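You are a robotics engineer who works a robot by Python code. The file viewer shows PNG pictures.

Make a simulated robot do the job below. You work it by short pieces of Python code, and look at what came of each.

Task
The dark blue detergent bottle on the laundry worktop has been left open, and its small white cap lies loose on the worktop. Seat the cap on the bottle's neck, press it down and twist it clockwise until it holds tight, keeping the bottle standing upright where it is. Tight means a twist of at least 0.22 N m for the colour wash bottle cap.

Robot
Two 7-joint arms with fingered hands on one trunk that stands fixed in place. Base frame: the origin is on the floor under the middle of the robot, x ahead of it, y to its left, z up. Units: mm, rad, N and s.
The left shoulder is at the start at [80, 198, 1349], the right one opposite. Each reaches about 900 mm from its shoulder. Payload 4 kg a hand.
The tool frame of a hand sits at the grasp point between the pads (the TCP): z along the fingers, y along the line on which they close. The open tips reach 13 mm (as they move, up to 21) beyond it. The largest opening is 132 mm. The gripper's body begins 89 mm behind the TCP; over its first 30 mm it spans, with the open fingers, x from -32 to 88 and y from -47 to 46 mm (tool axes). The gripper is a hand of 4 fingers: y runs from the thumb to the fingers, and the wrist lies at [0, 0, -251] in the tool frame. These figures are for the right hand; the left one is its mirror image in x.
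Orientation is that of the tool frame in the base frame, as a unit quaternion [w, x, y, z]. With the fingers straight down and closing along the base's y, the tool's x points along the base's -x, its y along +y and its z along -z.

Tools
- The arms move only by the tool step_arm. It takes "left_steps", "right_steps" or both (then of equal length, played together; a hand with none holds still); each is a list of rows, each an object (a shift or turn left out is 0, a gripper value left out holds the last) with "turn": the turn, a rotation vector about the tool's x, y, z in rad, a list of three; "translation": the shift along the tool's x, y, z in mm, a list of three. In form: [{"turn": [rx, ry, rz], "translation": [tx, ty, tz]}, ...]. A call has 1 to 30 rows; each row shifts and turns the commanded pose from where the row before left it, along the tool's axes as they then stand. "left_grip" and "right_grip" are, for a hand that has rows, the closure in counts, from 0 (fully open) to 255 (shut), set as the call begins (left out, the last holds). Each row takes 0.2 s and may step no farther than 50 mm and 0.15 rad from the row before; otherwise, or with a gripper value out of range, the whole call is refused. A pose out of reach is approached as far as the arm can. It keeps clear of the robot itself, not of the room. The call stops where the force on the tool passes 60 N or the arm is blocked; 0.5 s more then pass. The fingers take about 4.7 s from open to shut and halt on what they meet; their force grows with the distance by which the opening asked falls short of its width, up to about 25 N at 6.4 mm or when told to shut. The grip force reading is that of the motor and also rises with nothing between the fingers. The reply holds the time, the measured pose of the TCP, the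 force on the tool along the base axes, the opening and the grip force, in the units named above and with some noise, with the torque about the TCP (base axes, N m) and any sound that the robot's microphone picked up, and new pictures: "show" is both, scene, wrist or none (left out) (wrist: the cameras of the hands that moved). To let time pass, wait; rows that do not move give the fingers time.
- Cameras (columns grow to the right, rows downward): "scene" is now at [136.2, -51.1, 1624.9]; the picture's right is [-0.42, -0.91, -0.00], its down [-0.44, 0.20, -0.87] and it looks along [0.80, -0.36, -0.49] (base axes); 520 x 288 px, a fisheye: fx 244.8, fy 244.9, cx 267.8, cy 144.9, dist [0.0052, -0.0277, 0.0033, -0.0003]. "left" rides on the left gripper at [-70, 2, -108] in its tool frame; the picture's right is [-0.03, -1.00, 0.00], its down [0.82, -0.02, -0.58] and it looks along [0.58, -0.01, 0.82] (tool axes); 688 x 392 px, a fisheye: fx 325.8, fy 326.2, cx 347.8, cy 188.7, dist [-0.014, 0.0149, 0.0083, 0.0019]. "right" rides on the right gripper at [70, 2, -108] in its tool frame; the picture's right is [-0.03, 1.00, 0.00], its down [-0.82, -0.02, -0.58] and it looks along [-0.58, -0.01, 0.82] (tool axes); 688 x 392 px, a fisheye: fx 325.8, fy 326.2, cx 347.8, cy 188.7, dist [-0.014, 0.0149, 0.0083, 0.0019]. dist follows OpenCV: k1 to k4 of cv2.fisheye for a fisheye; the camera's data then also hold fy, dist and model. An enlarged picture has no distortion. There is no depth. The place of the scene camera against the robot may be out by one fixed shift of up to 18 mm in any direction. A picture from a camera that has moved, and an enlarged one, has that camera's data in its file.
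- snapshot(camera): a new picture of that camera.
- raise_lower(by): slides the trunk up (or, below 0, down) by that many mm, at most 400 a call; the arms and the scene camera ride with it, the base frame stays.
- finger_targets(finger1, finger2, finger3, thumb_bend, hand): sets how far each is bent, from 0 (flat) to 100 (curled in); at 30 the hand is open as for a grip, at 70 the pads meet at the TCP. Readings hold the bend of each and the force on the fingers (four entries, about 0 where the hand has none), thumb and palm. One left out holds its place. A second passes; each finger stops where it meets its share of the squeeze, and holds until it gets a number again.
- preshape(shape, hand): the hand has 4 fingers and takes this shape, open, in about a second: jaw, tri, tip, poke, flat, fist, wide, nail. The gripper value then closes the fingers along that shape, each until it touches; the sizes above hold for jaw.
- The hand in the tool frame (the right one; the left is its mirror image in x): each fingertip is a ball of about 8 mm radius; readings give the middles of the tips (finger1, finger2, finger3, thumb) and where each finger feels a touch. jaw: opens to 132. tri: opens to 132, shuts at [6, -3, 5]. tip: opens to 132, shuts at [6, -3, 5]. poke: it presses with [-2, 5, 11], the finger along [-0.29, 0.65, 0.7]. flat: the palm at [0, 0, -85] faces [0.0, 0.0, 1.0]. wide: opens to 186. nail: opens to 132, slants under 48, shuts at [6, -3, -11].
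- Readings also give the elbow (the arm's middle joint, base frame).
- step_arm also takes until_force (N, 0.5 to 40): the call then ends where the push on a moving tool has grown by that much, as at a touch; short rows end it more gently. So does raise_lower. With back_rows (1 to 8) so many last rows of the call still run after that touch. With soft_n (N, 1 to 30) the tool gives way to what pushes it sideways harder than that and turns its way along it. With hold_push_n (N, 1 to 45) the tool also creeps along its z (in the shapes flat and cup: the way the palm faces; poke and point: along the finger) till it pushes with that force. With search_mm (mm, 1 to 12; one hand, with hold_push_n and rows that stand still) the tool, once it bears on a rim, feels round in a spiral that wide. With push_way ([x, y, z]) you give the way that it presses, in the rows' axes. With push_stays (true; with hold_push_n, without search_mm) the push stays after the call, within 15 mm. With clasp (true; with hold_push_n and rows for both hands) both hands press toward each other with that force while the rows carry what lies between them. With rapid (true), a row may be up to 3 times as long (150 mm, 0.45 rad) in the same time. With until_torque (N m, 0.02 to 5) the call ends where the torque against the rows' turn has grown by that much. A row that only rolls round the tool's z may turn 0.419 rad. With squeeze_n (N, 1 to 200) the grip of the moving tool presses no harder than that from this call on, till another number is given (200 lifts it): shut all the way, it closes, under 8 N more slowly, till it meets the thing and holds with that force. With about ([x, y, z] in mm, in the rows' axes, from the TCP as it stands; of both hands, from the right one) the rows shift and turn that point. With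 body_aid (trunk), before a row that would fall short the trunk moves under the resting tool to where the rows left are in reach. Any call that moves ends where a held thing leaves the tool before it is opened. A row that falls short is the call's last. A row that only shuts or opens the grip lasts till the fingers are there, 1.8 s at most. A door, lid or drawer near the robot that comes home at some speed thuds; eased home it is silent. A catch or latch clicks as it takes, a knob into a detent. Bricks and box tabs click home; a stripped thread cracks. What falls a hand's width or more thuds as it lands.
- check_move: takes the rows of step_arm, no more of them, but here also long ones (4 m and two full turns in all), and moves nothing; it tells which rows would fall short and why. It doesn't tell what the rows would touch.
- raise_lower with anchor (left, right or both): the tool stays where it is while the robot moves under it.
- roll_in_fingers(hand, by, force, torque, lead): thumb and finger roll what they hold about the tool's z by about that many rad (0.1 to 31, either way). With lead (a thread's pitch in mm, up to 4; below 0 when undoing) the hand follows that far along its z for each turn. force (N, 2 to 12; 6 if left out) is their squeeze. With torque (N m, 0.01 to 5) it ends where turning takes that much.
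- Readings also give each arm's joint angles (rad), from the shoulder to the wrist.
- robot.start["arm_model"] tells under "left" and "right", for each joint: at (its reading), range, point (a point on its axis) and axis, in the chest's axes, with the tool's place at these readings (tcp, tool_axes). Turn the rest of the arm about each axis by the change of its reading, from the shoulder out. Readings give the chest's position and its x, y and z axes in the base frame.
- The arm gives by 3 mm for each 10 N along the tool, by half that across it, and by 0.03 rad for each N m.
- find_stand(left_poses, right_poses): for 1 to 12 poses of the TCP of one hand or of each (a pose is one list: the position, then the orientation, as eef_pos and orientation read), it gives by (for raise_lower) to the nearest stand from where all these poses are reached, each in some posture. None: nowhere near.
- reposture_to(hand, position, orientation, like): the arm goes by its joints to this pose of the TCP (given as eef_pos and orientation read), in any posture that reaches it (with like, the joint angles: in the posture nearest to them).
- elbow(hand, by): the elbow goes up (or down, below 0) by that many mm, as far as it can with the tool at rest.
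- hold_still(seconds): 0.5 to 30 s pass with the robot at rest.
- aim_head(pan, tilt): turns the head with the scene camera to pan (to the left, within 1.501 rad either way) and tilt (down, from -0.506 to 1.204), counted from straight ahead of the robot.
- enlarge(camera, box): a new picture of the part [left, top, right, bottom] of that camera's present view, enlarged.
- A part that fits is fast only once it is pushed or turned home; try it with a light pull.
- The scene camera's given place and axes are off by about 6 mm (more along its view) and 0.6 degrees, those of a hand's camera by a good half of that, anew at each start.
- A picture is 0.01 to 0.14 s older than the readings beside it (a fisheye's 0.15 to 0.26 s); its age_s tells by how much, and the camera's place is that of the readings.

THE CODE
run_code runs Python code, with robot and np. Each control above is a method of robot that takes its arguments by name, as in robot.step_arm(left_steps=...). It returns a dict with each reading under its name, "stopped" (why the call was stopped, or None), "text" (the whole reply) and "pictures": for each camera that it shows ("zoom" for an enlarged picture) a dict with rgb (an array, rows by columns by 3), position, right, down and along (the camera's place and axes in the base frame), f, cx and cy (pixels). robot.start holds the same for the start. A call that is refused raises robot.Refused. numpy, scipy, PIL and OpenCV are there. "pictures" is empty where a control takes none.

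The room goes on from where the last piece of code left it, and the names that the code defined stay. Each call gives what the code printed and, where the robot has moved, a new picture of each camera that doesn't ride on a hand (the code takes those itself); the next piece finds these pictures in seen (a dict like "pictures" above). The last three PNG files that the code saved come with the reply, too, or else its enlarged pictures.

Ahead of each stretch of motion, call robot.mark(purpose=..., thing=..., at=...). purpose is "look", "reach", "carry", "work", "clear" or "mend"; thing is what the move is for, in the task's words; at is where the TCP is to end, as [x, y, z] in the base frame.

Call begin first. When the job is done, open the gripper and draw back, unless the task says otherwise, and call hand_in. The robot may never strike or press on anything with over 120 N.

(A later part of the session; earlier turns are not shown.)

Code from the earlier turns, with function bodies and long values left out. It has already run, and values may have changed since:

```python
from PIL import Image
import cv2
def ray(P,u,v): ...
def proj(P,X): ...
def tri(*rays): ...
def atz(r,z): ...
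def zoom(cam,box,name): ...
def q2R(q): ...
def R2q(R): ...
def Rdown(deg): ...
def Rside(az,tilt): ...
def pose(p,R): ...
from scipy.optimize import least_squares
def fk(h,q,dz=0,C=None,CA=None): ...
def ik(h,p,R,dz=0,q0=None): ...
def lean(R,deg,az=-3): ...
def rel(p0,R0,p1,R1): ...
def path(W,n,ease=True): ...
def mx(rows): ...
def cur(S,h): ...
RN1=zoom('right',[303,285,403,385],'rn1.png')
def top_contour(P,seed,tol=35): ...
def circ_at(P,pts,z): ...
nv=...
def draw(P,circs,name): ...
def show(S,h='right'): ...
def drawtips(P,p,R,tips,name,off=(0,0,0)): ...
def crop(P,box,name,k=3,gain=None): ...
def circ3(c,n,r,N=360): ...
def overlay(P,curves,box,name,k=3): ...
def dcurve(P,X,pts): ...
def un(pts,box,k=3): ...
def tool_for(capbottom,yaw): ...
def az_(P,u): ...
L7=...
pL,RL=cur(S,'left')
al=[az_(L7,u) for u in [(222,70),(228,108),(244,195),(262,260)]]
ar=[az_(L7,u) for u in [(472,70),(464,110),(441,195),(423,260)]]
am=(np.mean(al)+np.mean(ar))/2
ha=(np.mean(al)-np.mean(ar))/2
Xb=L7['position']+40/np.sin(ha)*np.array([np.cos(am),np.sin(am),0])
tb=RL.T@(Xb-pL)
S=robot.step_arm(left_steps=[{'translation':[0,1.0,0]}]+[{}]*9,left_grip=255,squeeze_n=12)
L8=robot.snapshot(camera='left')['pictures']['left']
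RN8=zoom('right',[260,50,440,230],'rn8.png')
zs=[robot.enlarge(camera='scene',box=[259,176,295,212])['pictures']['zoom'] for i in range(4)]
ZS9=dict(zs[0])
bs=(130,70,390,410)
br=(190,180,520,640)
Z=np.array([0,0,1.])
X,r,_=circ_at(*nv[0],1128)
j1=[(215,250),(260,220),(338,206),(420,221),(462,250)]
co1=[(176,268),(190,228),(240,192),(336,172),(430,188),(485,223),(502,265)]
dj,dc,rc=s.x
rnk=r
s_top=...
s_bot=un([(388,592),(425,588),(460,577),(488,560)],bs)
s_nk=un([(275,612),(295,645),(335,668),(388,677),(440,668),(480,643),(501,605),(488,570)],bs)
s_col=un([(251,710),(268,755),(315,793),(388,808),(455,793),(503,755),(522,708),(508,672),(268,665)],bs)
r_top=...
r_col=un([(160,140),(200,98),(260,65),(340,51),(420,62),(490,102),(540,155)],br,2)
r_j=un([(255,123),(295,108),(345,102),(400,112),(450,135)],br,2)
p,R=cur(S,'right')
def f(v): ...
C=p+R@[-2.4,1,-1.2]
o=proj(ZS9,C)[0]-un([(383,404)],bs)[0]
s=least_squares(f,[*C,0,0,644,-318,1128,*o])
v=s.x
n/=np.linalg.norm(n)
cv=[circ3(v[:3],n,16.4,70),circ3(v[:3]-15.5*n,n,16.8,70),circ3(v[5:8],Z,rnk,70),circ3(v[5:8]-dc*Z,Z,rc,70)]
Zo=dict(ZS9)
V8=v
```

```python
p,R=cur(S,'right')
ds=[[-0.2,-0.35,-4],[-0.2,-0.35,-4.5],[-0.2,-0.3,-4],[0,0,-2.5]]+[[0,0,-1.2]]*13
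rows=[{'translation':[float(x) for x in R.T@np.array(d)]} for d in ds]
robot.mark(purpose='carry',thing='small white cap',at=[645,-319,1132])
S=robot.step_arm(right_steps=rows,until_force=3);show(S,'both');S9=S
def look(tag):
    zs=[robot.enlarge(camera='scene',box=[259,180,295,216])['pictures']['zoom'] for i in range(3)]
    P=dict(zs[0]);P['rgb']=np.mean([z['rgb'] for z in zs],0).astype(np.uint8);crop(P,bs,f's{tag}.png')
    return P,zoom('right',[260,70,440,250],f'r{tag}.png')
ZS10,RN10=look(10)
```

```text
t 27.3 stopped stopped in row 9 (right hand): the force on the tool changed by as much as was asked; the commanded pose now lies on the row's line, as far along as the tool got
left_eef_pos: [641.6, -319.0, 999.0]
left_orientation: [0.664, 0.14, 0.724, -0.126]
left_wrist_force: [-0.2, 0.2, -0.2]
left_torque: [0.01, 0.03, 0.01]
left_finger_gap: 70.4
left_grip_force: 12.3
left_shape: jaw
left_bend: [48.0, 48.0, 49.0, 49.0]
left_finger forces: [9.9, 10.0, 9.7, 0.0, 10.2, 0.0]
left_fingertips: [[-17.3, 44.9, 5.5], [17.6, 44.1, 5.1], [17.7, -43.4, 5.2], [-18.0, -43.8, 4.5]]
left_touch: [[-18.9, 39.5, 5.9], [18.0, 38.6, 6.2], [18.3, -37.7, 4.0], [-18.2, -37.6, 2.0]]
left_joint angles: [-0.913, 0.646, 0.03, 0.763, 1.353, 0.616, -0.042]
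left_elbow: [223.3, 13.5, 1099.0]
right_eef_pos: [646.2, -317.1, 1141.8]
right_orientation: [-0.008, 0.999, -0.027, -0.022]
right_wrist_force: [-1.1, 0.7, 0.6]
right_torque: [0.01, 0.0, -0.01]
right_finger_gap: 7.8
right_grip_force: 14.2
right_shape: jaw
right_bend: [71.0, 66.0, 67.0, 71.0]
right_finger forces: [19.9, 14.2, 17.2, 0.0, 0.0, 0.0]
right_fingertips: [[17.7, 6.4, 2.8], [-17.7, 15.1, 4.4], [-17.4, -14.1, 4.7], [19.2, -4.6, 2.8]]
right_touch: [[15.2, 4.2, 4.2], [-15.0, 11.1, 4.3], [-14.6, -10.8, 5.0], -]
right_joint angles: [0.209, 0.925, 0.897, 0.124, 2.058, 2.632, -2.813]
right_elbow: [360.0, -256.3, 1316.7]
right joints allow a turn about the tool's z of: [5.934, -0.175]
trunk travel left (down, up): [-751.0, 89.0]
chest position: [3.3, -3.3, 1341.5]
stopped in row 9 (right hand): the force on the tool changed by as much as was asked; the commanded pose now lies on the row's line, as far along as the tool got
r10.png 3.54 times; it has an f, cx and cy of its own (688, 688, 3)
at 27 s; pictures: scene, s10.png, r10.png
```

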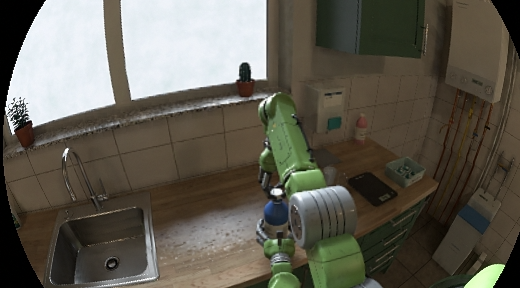

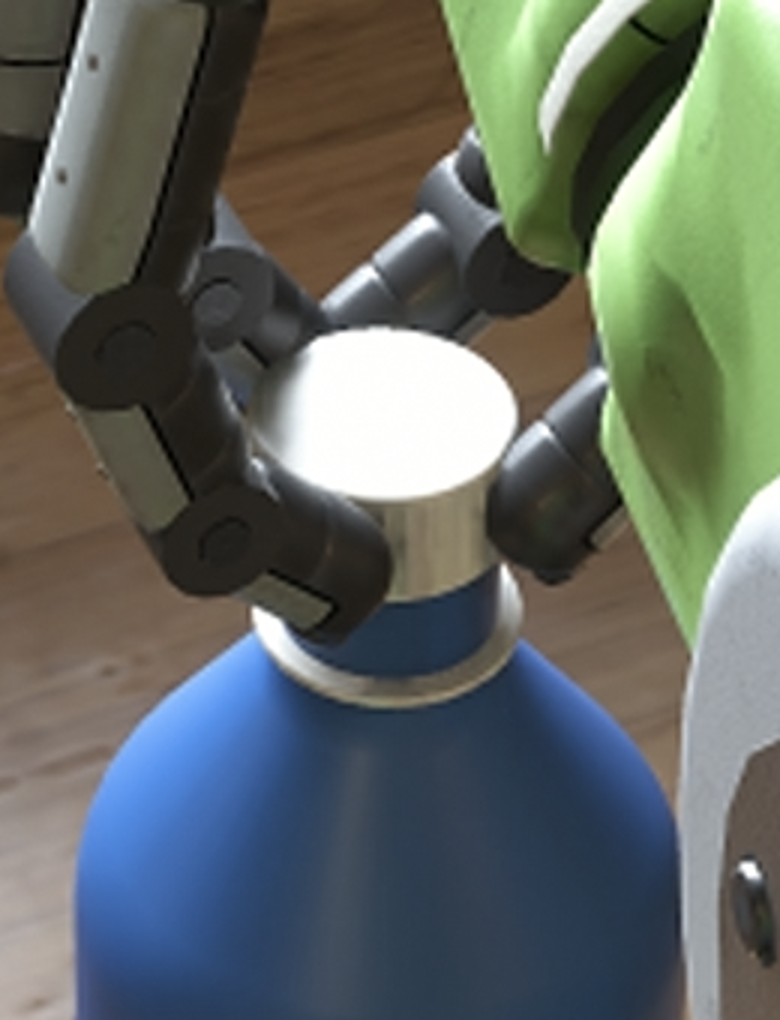

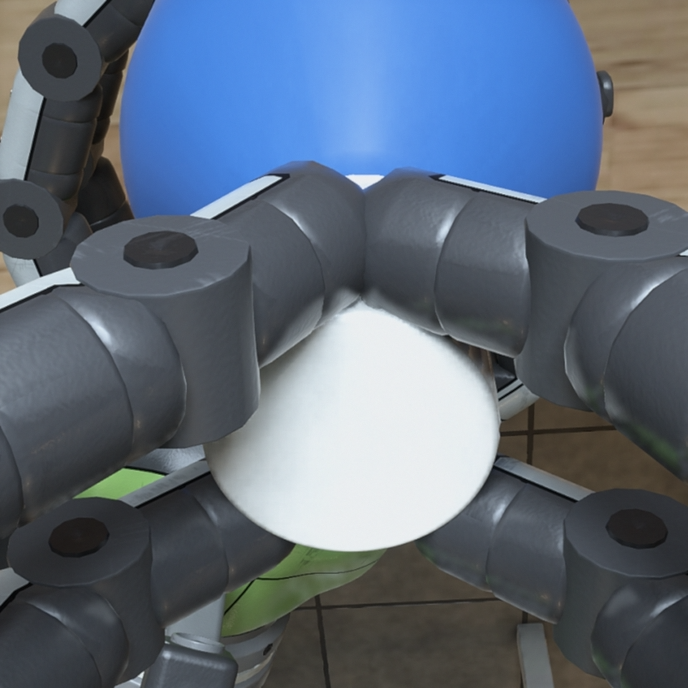

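```python
def match(Pa,Pb,box,guess=(0,0),rng=40):
    a=cv2.cvtColor(Pa['rgb'],cv2.COLOR_RGB2GRAY).astype(np.float32)
    k=Pa['f']/Pb['f'];M=np.array([[k,0,Pa['cx']-k*Pb['cx']],[0,k,Pa['cy']-k*Pb['cy']]])
    b=cv2.warpAffine(cv2.cvtColor(Pb['rgb'],cv2.COLOR_RGB2GRAY).astype(np.float32),M,a.shape[::-1])
    x0,y0,x1,y1=box;r=cv2.matchTemplate(b,a[y0:y1,x0:x1],cv2.TM_CCOEFF_NORMED);_,m,_,(x,y)=cv2.minMaxLoc(r)
    sx=0.5*(r[y,x-1]-r[y,x+1])/(r[y,x-1]-2*r[y,x]+r[y,x+1]);sy=0.5*(r[y-1,x]-r[y+1,x])/(r[y-1,x]-2*r[y,x]+r[y+1,x])
    return np.array([x+sx-x0,y+sy-y0]),m
print('cap',match(ZS9,ZS10,(215,170,320,250)),'bottle',match(ZS9,ZS10,(160,328,355,400)))
# how a vertical drop looks in that picture
for d in ([0,0,-18],[1,0,0],[0,1,0]): print(d,proj(ZS9,V8[:3]+d)-proj(ZS9,V8[:3]))
def blue_edges(P,rows):
    im=P['rgb'].astype(int);m=(im[...,2]-im[...,0])>35;out=[]
    for y in rows:
        xs=np.where(m[y])[0];out+=[(xs[0]-.5,y),(xs[-1]+.5,y)]
    return out
e8=blue_edges(RN8,range(70,250,15));e10=blue_edges(RN10,range(10,190,15))
def in_tool(P,X): return np.array([P['right'],P['down'],P['along']])@(X-P['position'])
P10=dict(RN8);P10.update({k:RN10[k] for k in('f','cx','cy','rgb')})
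print(circ_at(RN8,e8,1058))
for dz in (16,17,18,19):
    P10['position']=RN8['position']-[0,0,dz]
    print(dz,circ_at(P10,e10,1058), 'collar front',atz(ray(P10,366,174.5),1113),atz(ray(RN8,360,205),1113))
```

```text
cap (array([ 0.359, 36.913], dtype=float32), 0.9923914670944214) bottle (array([0.576, 0.215], dtype=float32), 0.9957650899887085)
[0, 0, -18] [[-1.089 37.88 ]]
[1, 0, 0] [[-1.215 -1.535]]
[0, 1, 0] [[-2.394  0.704]]
(array([ 640.032, -320.302, 1058.   ]), np.float64(40.967989321582934), np.float64(0.1273587184515771))
16 (array([ 639.717, -320.168, 1058.   ]), np.float64(41.27821242944658), np.float64(0.12577666363024034)) collar front [ 660.497 -322.259 1113.   ] [ 660.922 -321.657 1113.   ]
17 (array([ 640.144, -320.195, 1058.   ]), np.float64(41.06028519906653), np.float64(0.12510933068222077)) collar front [ 660.944 -322.281 1113.   ] [ 660.922 -321.657 1113.   ]
18 (array([ 640.57 , -320.222, 1058.   ]), np.float64(40.84235766514896), np.float64(0.12444202762760573)) collar front [ 661.39  -322.304 1113.   ] [ 660.922 -321.657 1113.   ]
19 (array([ 640.997, -320.249, 1058.   ]), np.float64(40.624429824574385), np.float64(0.12377475457907369)) collar front [ 661.837 -322.326 1113.   ] [ 660.922 -321.657 1113.   ]
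at 27 s; pictures: none, as the robot has not moved
```

```python
p,R=cur(S,'right')
ds=[[-0.5,-0.8,0],[0,0,0]]+[[0,0,-1.0]]*14
rows=[{'translation':[float(x) for x in R.T@np.array(d)]} for d in ds]
S=robot.step_arm(right_steps=rows,until_force=4);show(S,'both');S11=S
ZS11,RN11=look(11)
print('cap',match(ZS9,ZS11,(215,170,320,250)),'bottle',match(ZS9,ZS11,(160,345,355,400)))
```

```text
t 30.8 stopped stopped in row 15 (right hand): the force on the tool changed by as much as was asked; the commanded pose now lies on the row's line, as far along as the tool got
left_eef_pos: [640.6, -318.5, 1000.1]
left_orientation: [0.664, 0.141, 0.723, -0.127]
left_wrist_force: [-1.6, 0.2, -0.5]
left_torque: [0.04, -0.06, -0.06]
left_finger_gap: 70.0
left_grip_force: 12.1
left_shape: jaw
left_bend: [48.0, 48.0, 49.0, 49.0]
left_finger forces: [10.2, 10.0, 9.7, 0.0, 10.8, 0.0]
left_fingertips: [[-17.3, 44.9, 5.5], [17.6, 44.1, 5.1], [17.7, -43.4, 5.2], [-18.0, -43.8, 4.5]]
left_touch: [[-19.4, 40.3, 6.4], [17.6, 38.9, 5.8], [18.5, -37.6, 3.7], [-18.4, -38.3, 2.4]]
left_joint angles: [-0.915, 0.642, 0.031, 0.766, 1.353, 0.616, -0.044]
left_elbow: [219.4, 11.9, 1100.4]
right_eef_pos: [644.7, -317.6, 1131.8]
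right_orientation: [-0.007, 0.999, -0.028, -0.019]
right_wrist_force: [1.7, 0.7, 0.4]
right_torque: [0.0, -0.08, 0.0]
right_finger_gap: 6.2
right_grip_force: 14.6
right_shape: jaw
right_bend: [71.0, 66.0, 67.0, 73.0]
right_finger forces: [23.5, 14.8, 16.7, 0.0, 0.1, 0.0]
right_fingertips: [[17.7, 6.4, 2.8], [-17.7, 15.1, 4.4], [-17.4, -14.1, 4.7], [19.9, -2.8, 3.0]]
right_touch: [[15.1, 4.2, 6.0], [-15.7, 11.0, 4.4], [-15.6, -10.3, 4.9], -]
right_joint angles: [0.213, 0.881, 0.915, 0.15, 2.07, 2.62, -2.805]
right_elbow: [360.9, -259.9, 1306.4]
right joints allow a turn about the tool's z of: [5.934, -0.175]
trunk travel left (down, up): [-751.0, 89.0]
chest position: [3.3, -3.4, 1341.5]
stopped in row 15 (right hand): the force on the tool changed by as much as was asked; the commanded pose now lies on the row's line, as far along as the tool got
r11.png 3.54 times; it has an f, cx and cy of its own (688, 688, 3)
cap (array([ 4.356, 57.572], dtype=float32), 0.9779149293899536) bottle (array([1.356, 1.47 ], dtype=float32), 0.9972320199012756)
at 31 s; pictures: scene, s11.png, r11.png
```

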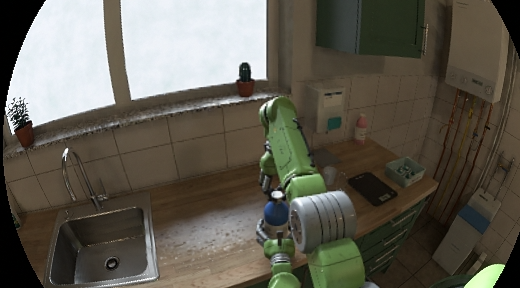

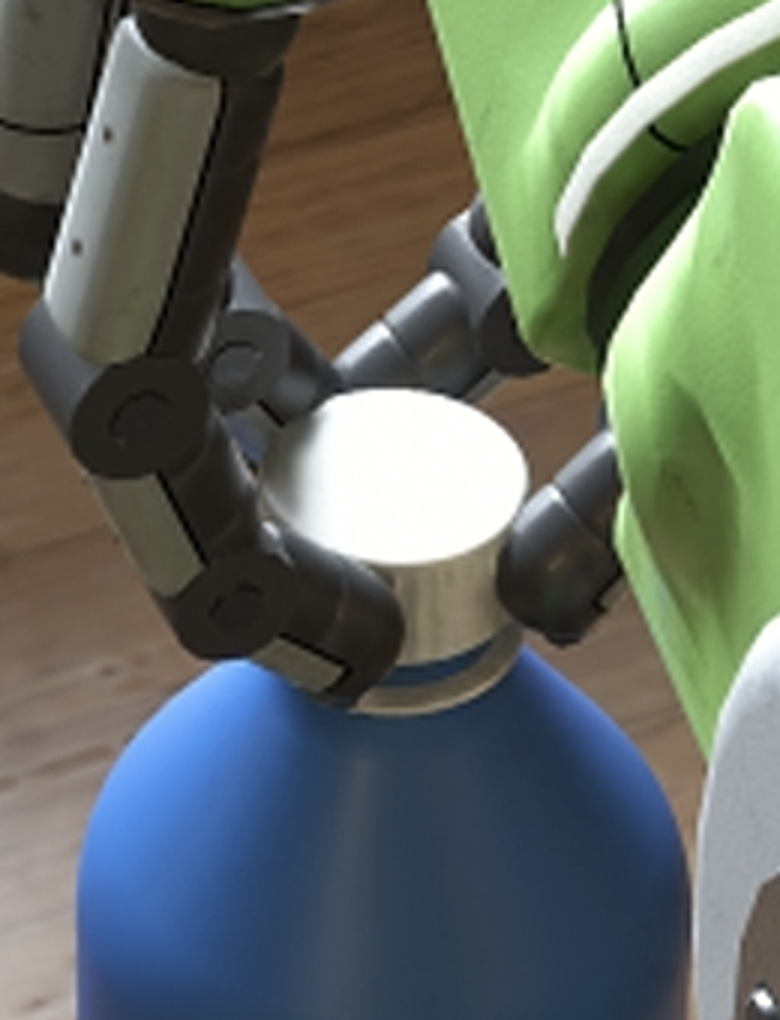

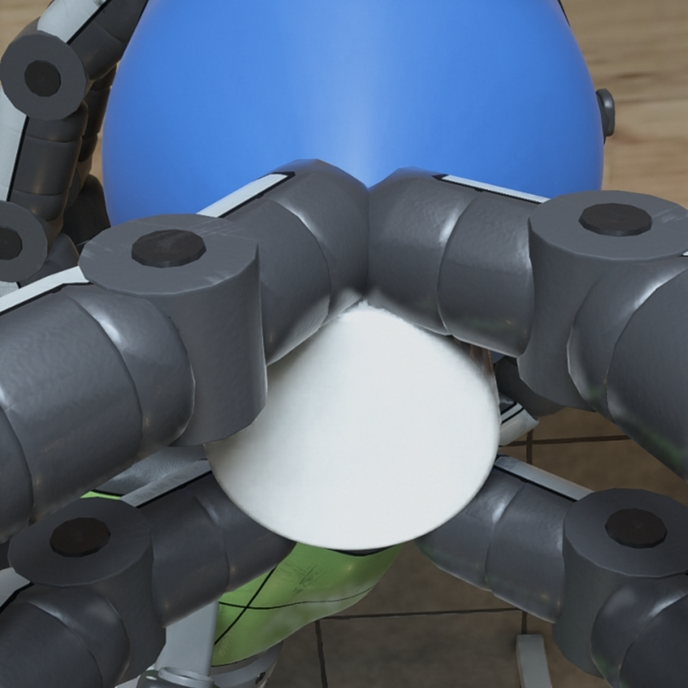

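```python
p,R=cur(S,'right');axt=R.T@np.array([0,0,-1.]);print(axt)
ABOUT=[-1.8,0.7,5.0]
def yaw(S):
    R=q2R(S['right_orientation']);return np.degrees(np.arctan2(R[1,0],R[0,0]))%360
def twist(steps,tq,push=6):
    rows=[{'turn':[float(x) for x in axt*a]} for a in steps]
    return robot.step_arm(right_steps=rows,about=ABOUT,hold_push_n=push,push_way=[float(x) for x in axt],until_torque=tq)
robot.mark(purpose='work',thing='small white cap',at=[644,-318,1128])
S=twist([0,0,0.05,0.1]+[0.14]*15,0.2);show(S,'both');S12=S;print(yaw(S))
ZS12,RN12=look(12)
print('bottle',match(ZS9,ZS12,(160,355,355,400)))
```

```text
[0.038 0.013 0.999]
t 35.1 stopped None
left_eef_pos: [640.4, -318.2, 1000.0]
left_orientation: [0.664, 0.142, 0.723, -0.128]
left_wrist_force: [-0.4, 0.5, 0.7]
left_torque: [0.0, 0.0, -0.05]
left_finger_gap: 70.0
left_grip_force: 12.0
left_shape: jaw
left_bend: [48.0, 48.0, 49.0, 49.0]
left_finger forces: [10.0, 10.3, 9.7, 0.0, 10.6, 0.0]
left_fingertips: [[-17.3, 44.9, 5.5], [17.6, 44.1, 5.1], [17.7, -43.4, 5.2], [-18.0, -43.8, 4.5]]
left_touch: [[-19.1, 39.7, 6.8], [17.5, 39.2, 5.3], [18.1, -38.4, 3.7], [-17.6, -37.9, 3.5]]
left_joint angles: [-0.913, 0.644, 0.031, 0.764, 1.354, 0.613, -0.044]
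left_elbow: [224.2, 11.5, 1099.4]
right_eef_pos: [642.2, -321.7, 1131.2]
right_orientation: [0.019, -0.408, 0.913, 0.003]
right_wrist_force: [-0.9, -0.3, 5.1]
right_torque: [-0.03, 0.12, 0.05]
right_finger_gap: 7.0
right_grip_force: 14.9
right_shape: jaw
right_bend: [71.0, 66.0, 67.0, 72.0]
right_finger forces: [26.6, 16.1, 18.8, 0.0, 0.0, 0.0]
right_fingertips: [[17.7, 6.4, 2.8], [-17.7, 15.1, 4.4], [-18.1, -13.8, 5.2], [19.9, -2.8, 3.0]]
right_touch: [[15.0, 4.1, 6.2], [-15.4, 11.8, 3.4], [-15.1, -9.2, 3.8], -]
right_joint angles: [0.227, 0.757, 0.846, 0.49, 1.854, 2.885, -0.803]
right_elbow: [355.7, -260.4, 1259.7]
right joints allow a turn about the tool's z of: [3.665, -2.443]
trunk travel left (down, up): [-751.0, 89.0]
chest position: [3.6, -1.6, 1341.2]
228.1683452414944
r12.png 3.54 times; it has an f, cx and cy of its own (688, 688, 3)
bottle (array([-2.309,  0.657], dtype=float32), 0.9843255281448364)
at 35 s; pictures: scene, s12.png, r12.png
```

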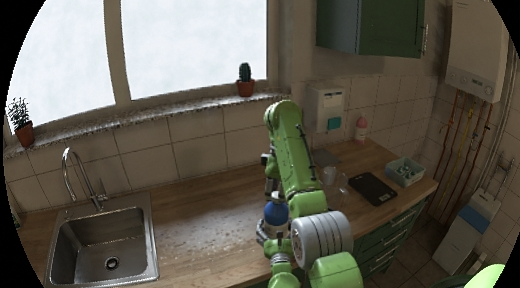

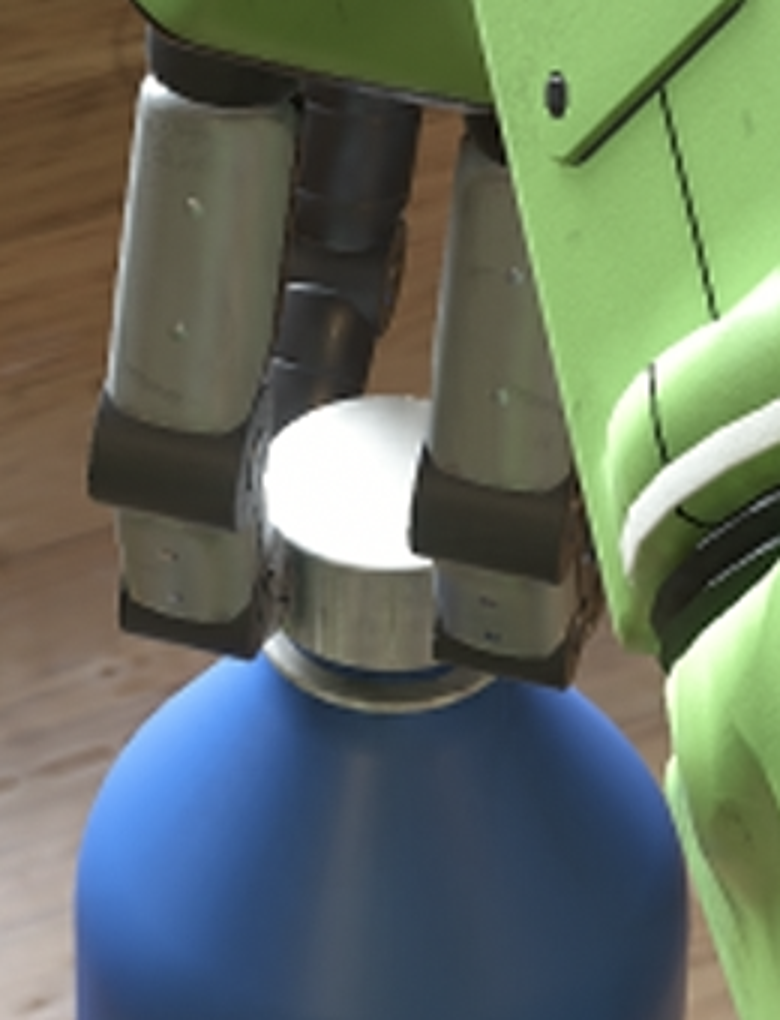

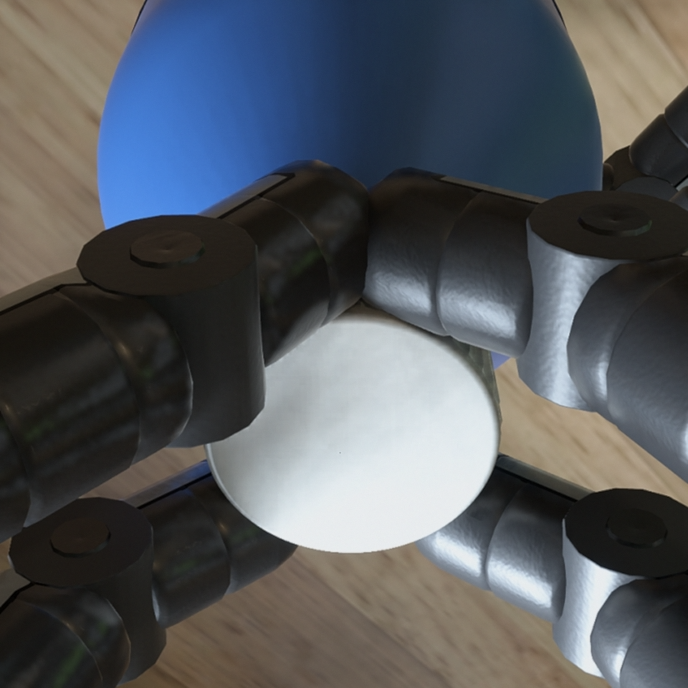

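```python
steps=[0.07]+[0.14]*12+[0.1]*17
try: print(robot.check_move(right_steps=[{'turn':[float(x) for x in axt*a]} for a in steps],about=ABOUT)['text'].split('\n')[0])
except Exception as e: print(e)
c=robot.check_move(right_steps=[{'turn':[float(x) for x in axt*a]} for a in steps])['text'];print(sum(steps),c)
if c.startswith('every'):
    S=twist(steps,0.25);show(S,'both');S13=S;print(yaw(S))
    ZS13,RN13=look(13)
    print('bottle',match(ZS9,ZS13,(160,355,355,400)))
```

```text
every row is in reach
3.45 every row is in reach
right fingertips at the last pose, as now bent (base frame): [[660.0, -317.0, 1123.0], [633.0, -343.0, 1123.0], [619.0, -319.0, 1123.0], [657.0, -308.0, 1123.0]]
t 40.1 stopped stopped in row 21 (right hand): the torque grew by the amount asked; the commanded pose is now the measured one
left_eef_pos: [641.1, -318.8, 999.9]
left_orientation: [0.664, 0.146, 0.722, -0.131]
left_wrist_force: [-2.1, -0.4, -0.3]
left_torque: [-0.02, 0.0, -0.16]
left_finger_gap: 70.0
left_grip_force: 12.2
left_shape: jaw
left_bend: [48.0, 48.0, 49.0, 49.0]
left_finger forces: [10.1, 10.3, 10.2, 0.0, 10.3, 0.0]
left_fingertips: [[-17.3, 44.9, 5.5], [17.6, 44.1, 5.1], [17.7, -43.4, 5.2], [-18.0, -43.8, 4.5]]
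left_touch: [[-19.2, 39.9, 5.8], [18.1, 39.0, 6.1], [18.6, -37.5, 3.8], [-17.8, -38.2, 4.0]]
left_joint angles: [-0.908, 0.637, 0.035, 0.771, 1.36, 0.592, -0.04]
left_elbow: [222.7, 15.1, 1096.4]
right_eef_pos: [642.5, -316.3, 1126.7]
right_orientation: [0.008, 0.725, 0.689, -0.016]
right_wrist_force: [0.3, -0.7, 3.2]
right_torque: [0.0, 0.02, 0.18]
right_finger_gap: 5.9
right_grip_force: 15.5
right_shape: jaw
right_bend: [72.0, 66.0, 68.0, 74.0]
right_finger forces: [37.0, 13.6, 26.6, 0.0, 0.1, 0.0]
right_fingertips: [[18.0, 5.1, 1.6], [-17.7, 15.1, 4.4], [-18.0, -11.8, 3.9], [20.6, -0.1, 2.1]]
right_touch: [[16.4, 3.9, 3.2], [-14.0, 11.7, 4.3], [-13.9, -8.8, 4.3], -]
right_joint angles: [0.192, 0.799, 0.826, 0.435, 1.796, 2.871, 1.679]
right_elbow: [358.6, -250.1, 1271.5]
right joints allow a turn about the tool's z of: [1.222, -5.061]
trunk travel left (down, up): [-751.0, 89.0]
chest position: [4.1, -1.6, 1341.2]
stopped in row 21 (right hand): the torque grew by the amount asked; the commanded pose is now the measured one
87.09340400818654
r13.png 3.54 times; it has an f, cx and cy of its own (688, 688, 3)
bottle (array([-34.852,  31.229], dtype=float32), 0.9009271264076233)
at 40 s; pictures: scene, s13.png, r13.png
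```

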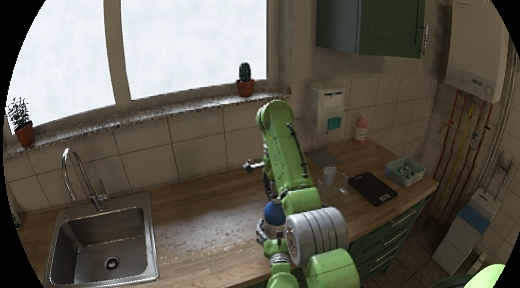

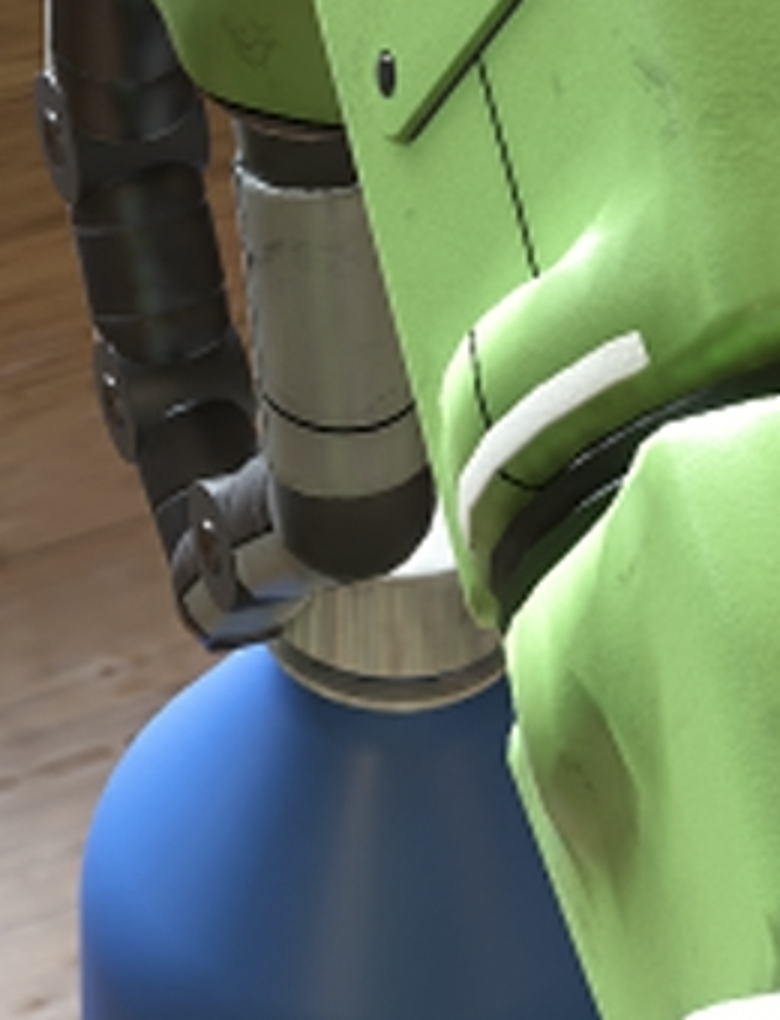

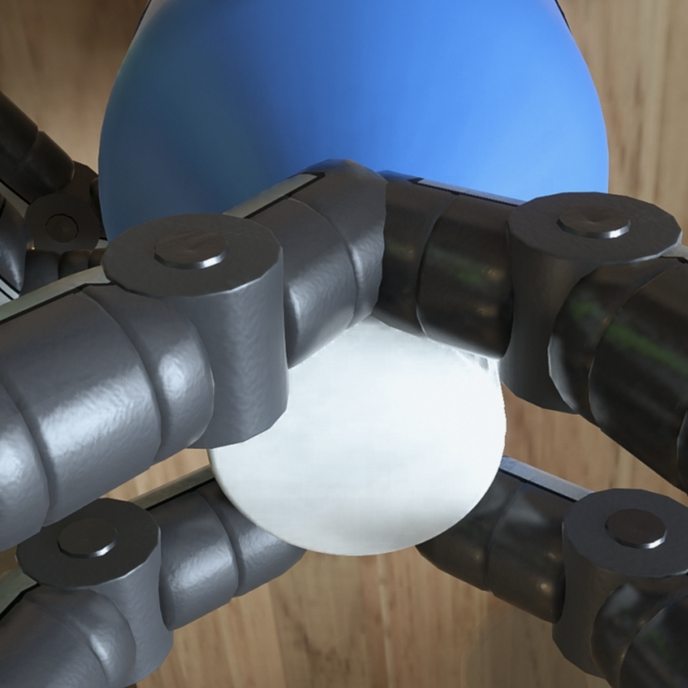

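```python
L13=robot.snapshot(camera='left')['pictures']['left']
S=twist([0.025]*10,0.16,push=5);show(S,'both');S14=S;print(yaw(S))
ZS14,RN14=look(14)
L14=robot.snapshot(camera='left')['pictures']['left']
Image.fromarray(np.hstack([P['rgb'][:,190:520] for P in (L8,L13,L14)])).save('l14.png')
```

```text
t 42.6 stopped stopped in row 6 (right hand): the torque grew by the amount asked; the commanded pose is now the measured one
left_eef_pos: [641.1, -319.0, 999.9]
left_orientation: [0.663, 0.152, 0.721, -0.136]
left_wrist_force: [-1.6, 1.8, 1.2]
left_torque: [-0.03, -0.02, -0.25]
left_finger_gap: 70.0
left_grip_force: 11.6
left_shape: jaw
left_bend: [47.0, 48.0, 49.0, 49.0]
left_finger forces: [10.1, 11.0, 10.0, 0.0, 10.0, 0.1]
left_fingertips: [[-17.3, 44.9, 5.5], [17.2, 45.1, 5.0], [17.7, -43.4, 5.2], [-18.0, -43.8, 4.5]]
left_touch: [[-19.1, 39.8, 6.2], [17.7, 38.8, 6.2], [18.2, -37.9, 3.8], [-17.9, -37.8, 4.0]]
left_joint angles: [-0.902, 0.63, 0.038, 0.777, 1.367, 0.571, -0.04]
left_elbow: [222.2, 14.7, 1094.9]
right_eef_pos: [642.9, -316.2, 1126.6]
right_orientation: [0.009, 0.764, 0.645, -0.016]
right_wrist_force: [0.4, -1.5, 0.7]
right_torque: [-0.07, -0.03, 0.3]
right_finger_gap: 6.1
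right_grip_force: 15.0
right_shape: jaw
right_bend: [72.0, 66.0, 68.0, 74.0]
right_finger forces: [38.2, 11.9, 30.9, 0.0, 0.0, 0.0]
right_fingertips: [[18.0, 5.1, 1.6], [-17.7, 15.1, 4.4], [-18.0, -11.8, 3.9], [20.0, -0.9, 1.8]]
right_touch: [[15.8, 2.9, 2.9], [-13.9, 11.3, 4.4], [-14.2, -10.0, 3.9], -]
right_joint angles: [0.192, 0.806, 0.81, 0.445, 1.787, 2.882, 1.784]
right_elbow: [361.9, -250.0, 1269.1]
right joints allow a turn about the tool's z of: [1.047, -5.061]
trunk travel left (down, up): [-751.0, 89.0]
chest position: [3.7, -1.5, 1341.2]
stopped in row 6 (right hand): the torque grew by the amount asked; the commanded pose is now the measured one
80.35196824842663
r14.png 3.54 times; it has an f, cx and cy of its own (688, 688, 3)
at 43 s; pictures: scene, s14.png, r14.png, l14.png
```

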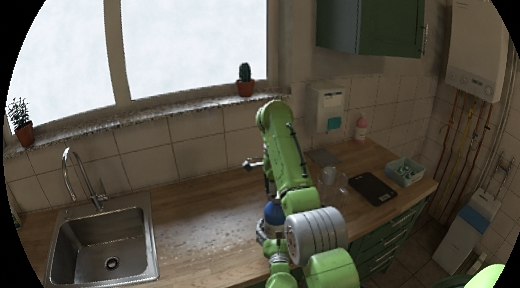

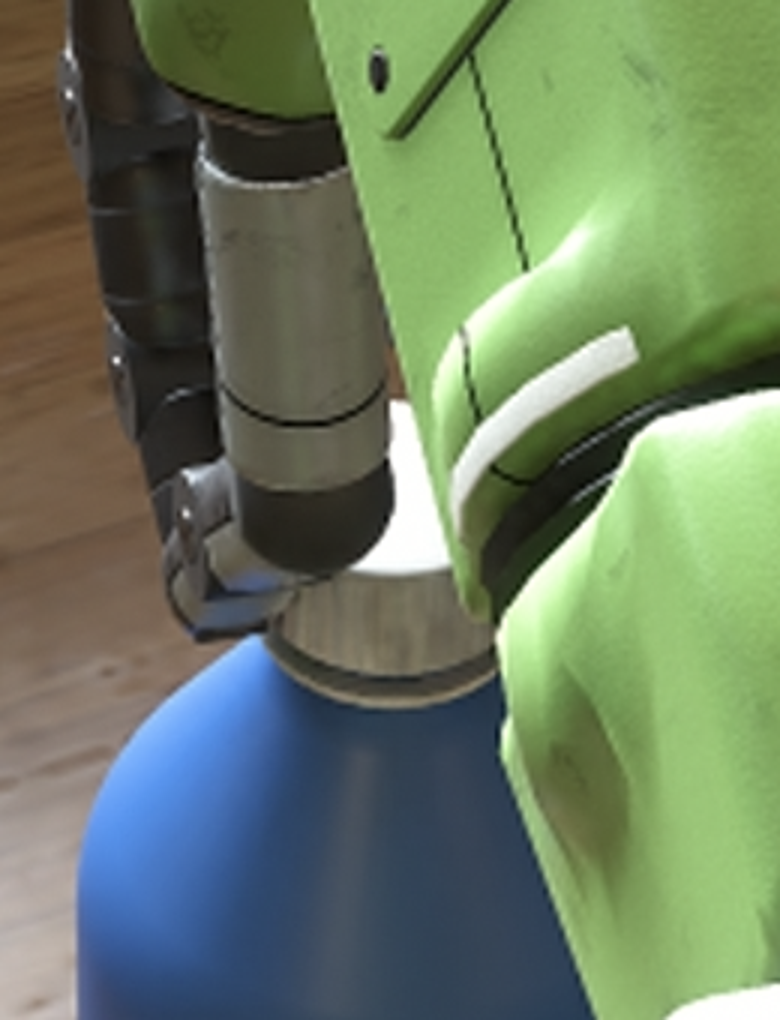

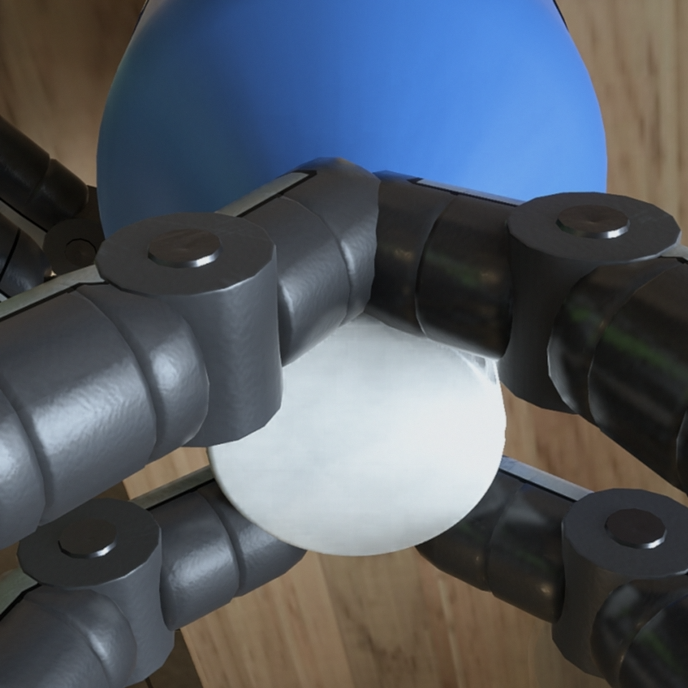

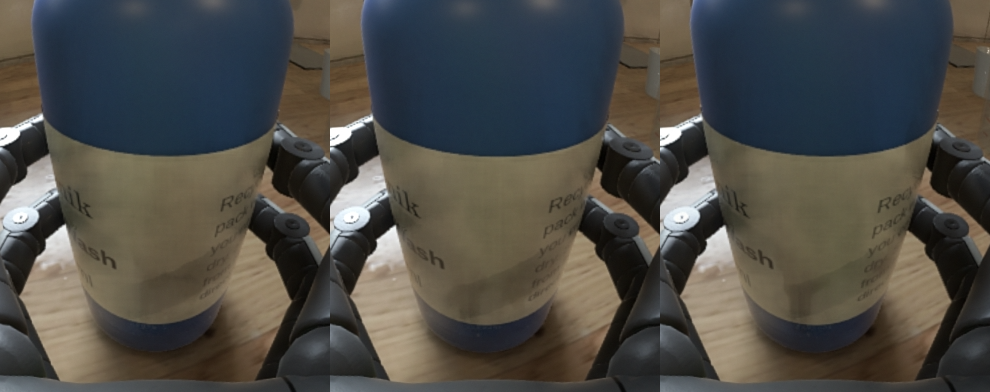

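```python
rows=[{'translation':[float(x) for x in -axt*0.7]} for i in range(3)]+[{}]*3
S=robot.step_arm(right_steps=rows);show(S,'both');S15=S
```

```text
t 43.9 stopped None
left_eef_pos: [641.4, -319.1, 999.8]
left_orientation: [0.662, 0.151, 0.721, -0.135]
left_wrist_force: [-0.3, -0.5, 2.2]
left_mean force: [-0.65, 0.97, 2.29]
left_torque: [0.01, -0.05, -0.29]
left_finger_gap: 70.0
left_grip_force: 12.3
left_shape: jaw
left_bend: [47.0, 48.0, 49.0, 49.0]
left_finger forces: [10.0, 10.9, 10.1, 0.1, 10.1, 0.0]
left_fingertips: [[-17.3, 44.9, 5.5], [17.2, 45.1, 5.0], [17.7, -43.4, 5.2], [-18.0, -43.8, 4.5]]
left_touch: [[-19.0, 40.5, 5.8], [18.0, 38.7, 6.0], [18.6, -38.5, 4.1], [-17.9, -36.6, 4.7]]
left_joint angles: [-0.902, 0.634, 0.035, 0.775, 1.36, 0.571, -0.031]
left_elbow: [224.7, 14.9, 1098.8]
right_eef_pos: [643.8, -317.6, 1128.4]
right_orientation: [0.008, 0.764, 0.645, -0.016]
right_wrist_force: [0.8, 0.0, -3.6]
right_mean force: [0.95, -0.45, -3.07]
right_torque: [-0.01, -0.04, 0.32]
right_finger_gap: 5.4
right_grip_force: 15.1
right_shape: jaw
right_bend: [72.0, 66.0, 68.0, 74.0]
right_finger forces: [37.3, 11.3, 30.5, 0.0, 0.0, 0.1]
right_fingertips: [[18.0, 5.1, 1.6], [-17.7, 15.1, 4.4], [-18.0, -11.8, 3.9], [20.0, -0.9, 1.8]]
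right_touch: [[15.7, 3.0, 3.1], [-14.3, 11.2, 3.9], [-15.2, -10.4, 4.5], -]
right_joint angles: [0.192, 0.803, 0.834, 0.415, 1.831, 2.836, 1.827]
right_elbow: [359.3, -251.8, 1274.0]
right joints allow a turn about the tool's z of: [1.047, -5.061]
trunk travel left (down, up): [-751.0, 89.0]
chest position: [5.8, -3.2, 1342.2]
at 44 s; pictures: scene
```

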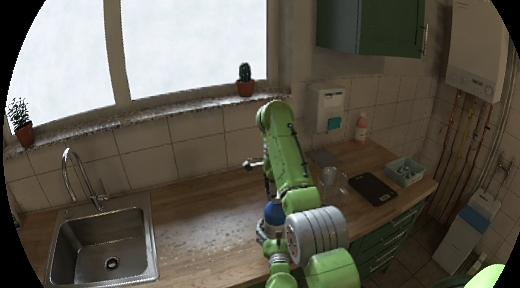

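```python
p,R=cur(S,'right')
up=[{'translation':[float(x) for x in R.T@np.array([0,0,d])]} for d in (4,9,13,13,9)]
robot.mark(purpose='clear',thing='small white cap',at=[644,-318,1176])
S=robot.step_arm(right_steps=[{}]*7+up,right_grip=150);show(S,'both')
if S['stopped'] is None and S['right_finger_gap']>40:
    p,R=cur(S,'right');pL,RL=cur(S,'left')
    rrows,_,_=path([(p,R),([570,-470,1195],R)],10);rrows+=[{}]*6
    lrows,_,_=path([(pL,RL),(pL-150*RL[:,2],RL)],9);lrows=[{}]*7+lrows
    c=robot.check_move(right_steps=rrows,left_steps=lrows)['text'];print(c)
    if c.startswith('every'):
        robot.mark(purpose='clear',thing='dark blue detergent bottle',at=[float(x) for x in (pL-150*RL[:,2]).round()])
        S=robot.step_arm(right_steps=rrows,left_steps=lrows,left_grip=0);show(S,'both')
ZF=zoom('scene',[230,185,300,255],'zf.png')
ZSf,_=look(20)
import os;os.remove('r20.png')
LF=robot.snapshot(camera='left')['pictures']['left'];Image.fromarray(LF['rgb']).save('lf.png')
```

```text
t 47.4 stopped None
left_eef_pos: [641.4, -318.7, 999.8]
left_orientation: [0.663, 0.148, 0.721, -0.133]
left_wrist_force: [0.3, -1.2, 1.8]
left_torque: [0.01, -0.05, -0.01]
left_finger_gap: 70.0
left_grip_force: 12.1
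left_shape: jaw
left_bend: [47.0, 48.0, 49.0, 49.0]
left_finger forces: [10.2, 10.8, 10.7, 0.0, 10.6, 0.0]
left_fingertips: [[-17.3, 44.9, 5.5], [17.2, 45.1, 5.0], [17.7, -43.4, 5.2], [-18.0, -43.8, 4.5]]
left_touch: [[-18.8, 39.9, 5.3], [18.2, 39.2, 6.1], [18.6, -37.6, 4.0], [-18.3, -37.1, 3.8]]
left_joint angles: [-0.904, 0.644, 0.019, 0.782, 1.363, 0.583, -0.042]
left_elbow: [225.9, 16.1, 1098.3]
right_eef_pos: [643.7, -315.8, 1177.3]
right_orientation: [0.008, 0.767, 0.642, -0.015]
right_wrist_force: [0.2, 0.0, -0.4]
right_torque: [-0.02, -0.01, -0.02]
right_finger_gap: 55.5
right_grip_force: 0.0
right_shape: jaw
right_bend: [53.0, 53.0, 53.0, 53.0]
right_finger forces: [0.0, 0.0, 0.0, 0.0, 0.0, 0.1]
right_fingertips: [[17.9, 34.6, 4.4], [-18.4, 35.5, 4.8], [-17.8, -36.6, 5.4], [17.9, -34.7, 5.7]]
right_joint angles: [0.19, 0.925, 0.925, 0.199, 1.838, 2.829, 1.843]
right_elbow: [360.9, -253.9, 1322.4]
right joints allow a turn about the tool's z of: [1.047, -4.887]
trunk travel left (down, up): [-751.0, 89.0]
chest position: [2.6, -3.0, 1341.8]
every row is in reach
left fingertips at the last pose, as now bent (base frame): [[527.0, -222.0, 1030.0], [524.0, -220.0, 994.0], [490.0, -301.0, 994.0], [493.0, -303.0, 1030.0]]
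right fingertips at the last pose, as now bent (base frame): [[608.0, -460.0, 1189.0], [602.0, -495.0, 1190.0], [531.0, -483.0, 1191.0], [539.0, -448.0, 1189.0]]
t 51.0 stopped None
left_eef_pos: [504.2, -260.2, 1011.7]
left_orientation: [0.662, 0.149, 0.722, -0.133]
left_wrist_force: [0.0, 0.3, 0.5]
left_torque: [0.0, -0.01, -0.01]
left_finger_gap: 131.4
left_grip_force: 0.0
left_shape: jaw
left_bend: [30.0, 30.0, 30.0, 31.0]
left_finger forces: [0.0, 0.1, 0.0, 0.0, 0.0, 0.0]
left_fingertips: [[-18.0, 74.4, 5.3], [17.8, 74.3, 5.8], [17.8, -74.3, 6.6], [-18.6, -73.6, 4.9]]
left_joint angles: [-1.08, 0.014, 0.375, 1.29, 1.618, 0.82, -0.489]
left_elbow: [127.3, 111.7, 1036.4]
right_eef_pos: [568.8, -471.5, 1195.6]
right_orientation: [0.008, 0.767, 0.642, -0.015]
right_wrist_force: [-1.1, 0.3, 0.8]
right_torque: [0.01, -0.02, -0.01]
right_finger_gap: 55.5
right_grip_force: 0.1
right_shape: jaw
right_bend: [53.0, 53.0, 53.0, 53.0]
right_finger forces: [0.0, 0.1, 0.0, 0.0, 0.1, 0.0]
right_fingertips: [[17.9, 34.6, 4.4], [-18.4, 35.5, 4.8], [-17.8, -36.6, 5.4], [17.9, -34.7, 5.7]]
right_joint angles: [0.494, 0.874, 1.098, 0.084, 1.85, 2.817, 1.553]
right_elbow: [317.2, -325.0, 1338.7]
left joints allow a turn about the tool's z of: [3.142, -3.491]
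right joints allow a turn about the tool's z of: [1.396, -4.538]
trunk travel left (down, up): [-758.0, 82.0]
chest position: [2.6, -1.8, 1348.7]
zf.png 6.60 times; it has an f, cx and cy of its own (520, 520, 3)
r20.png 3.54 times; it has an f, cx and cy of its own (688, 688, 3)
at 51 s; pictures: scene, zf.png, s20.png, lf.png
```

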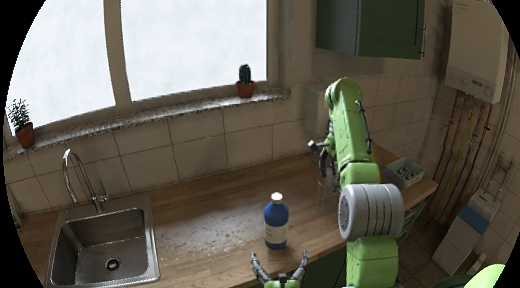

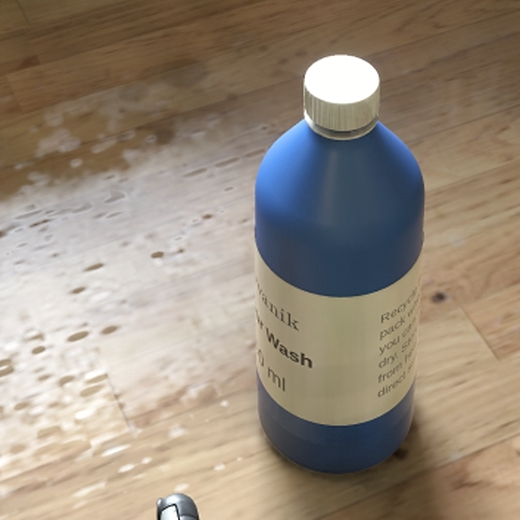

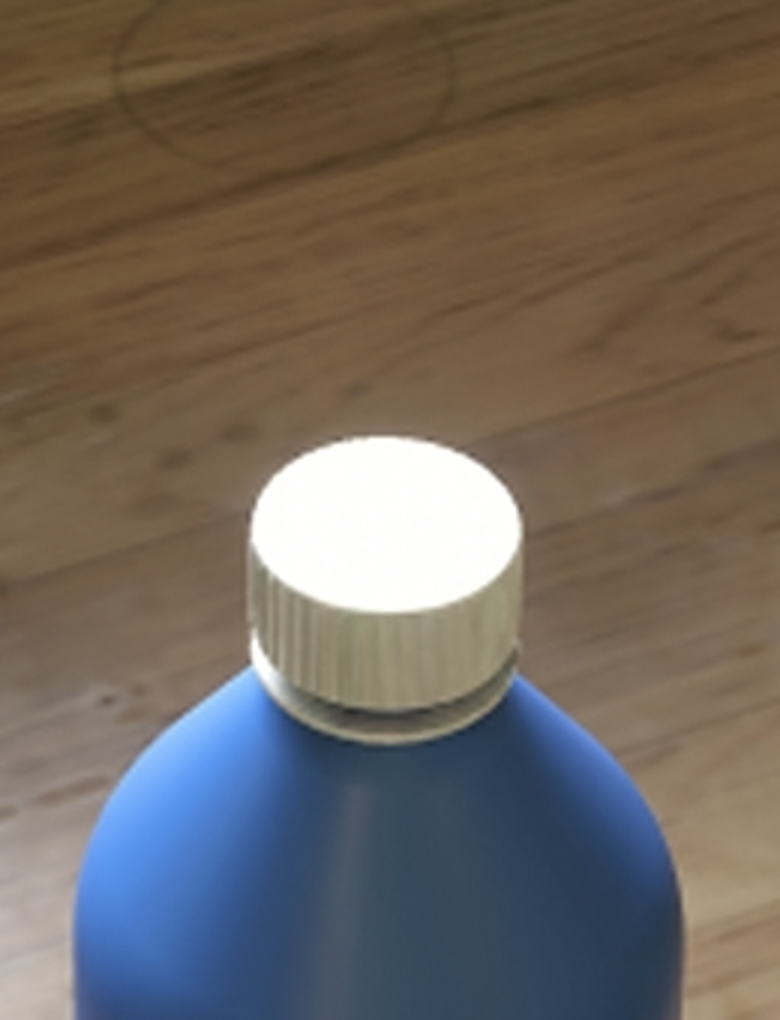

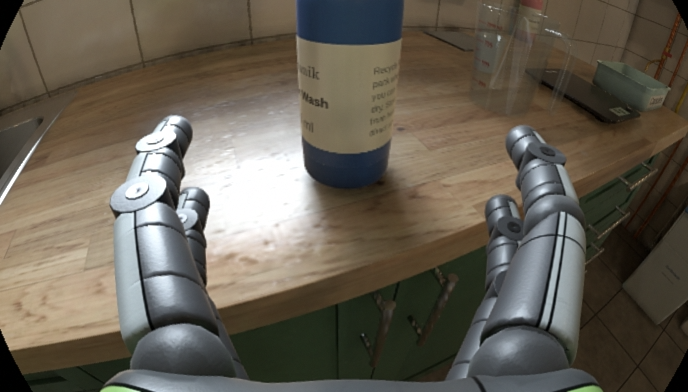

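Request:
hand_in()

```text
Handed in.
```

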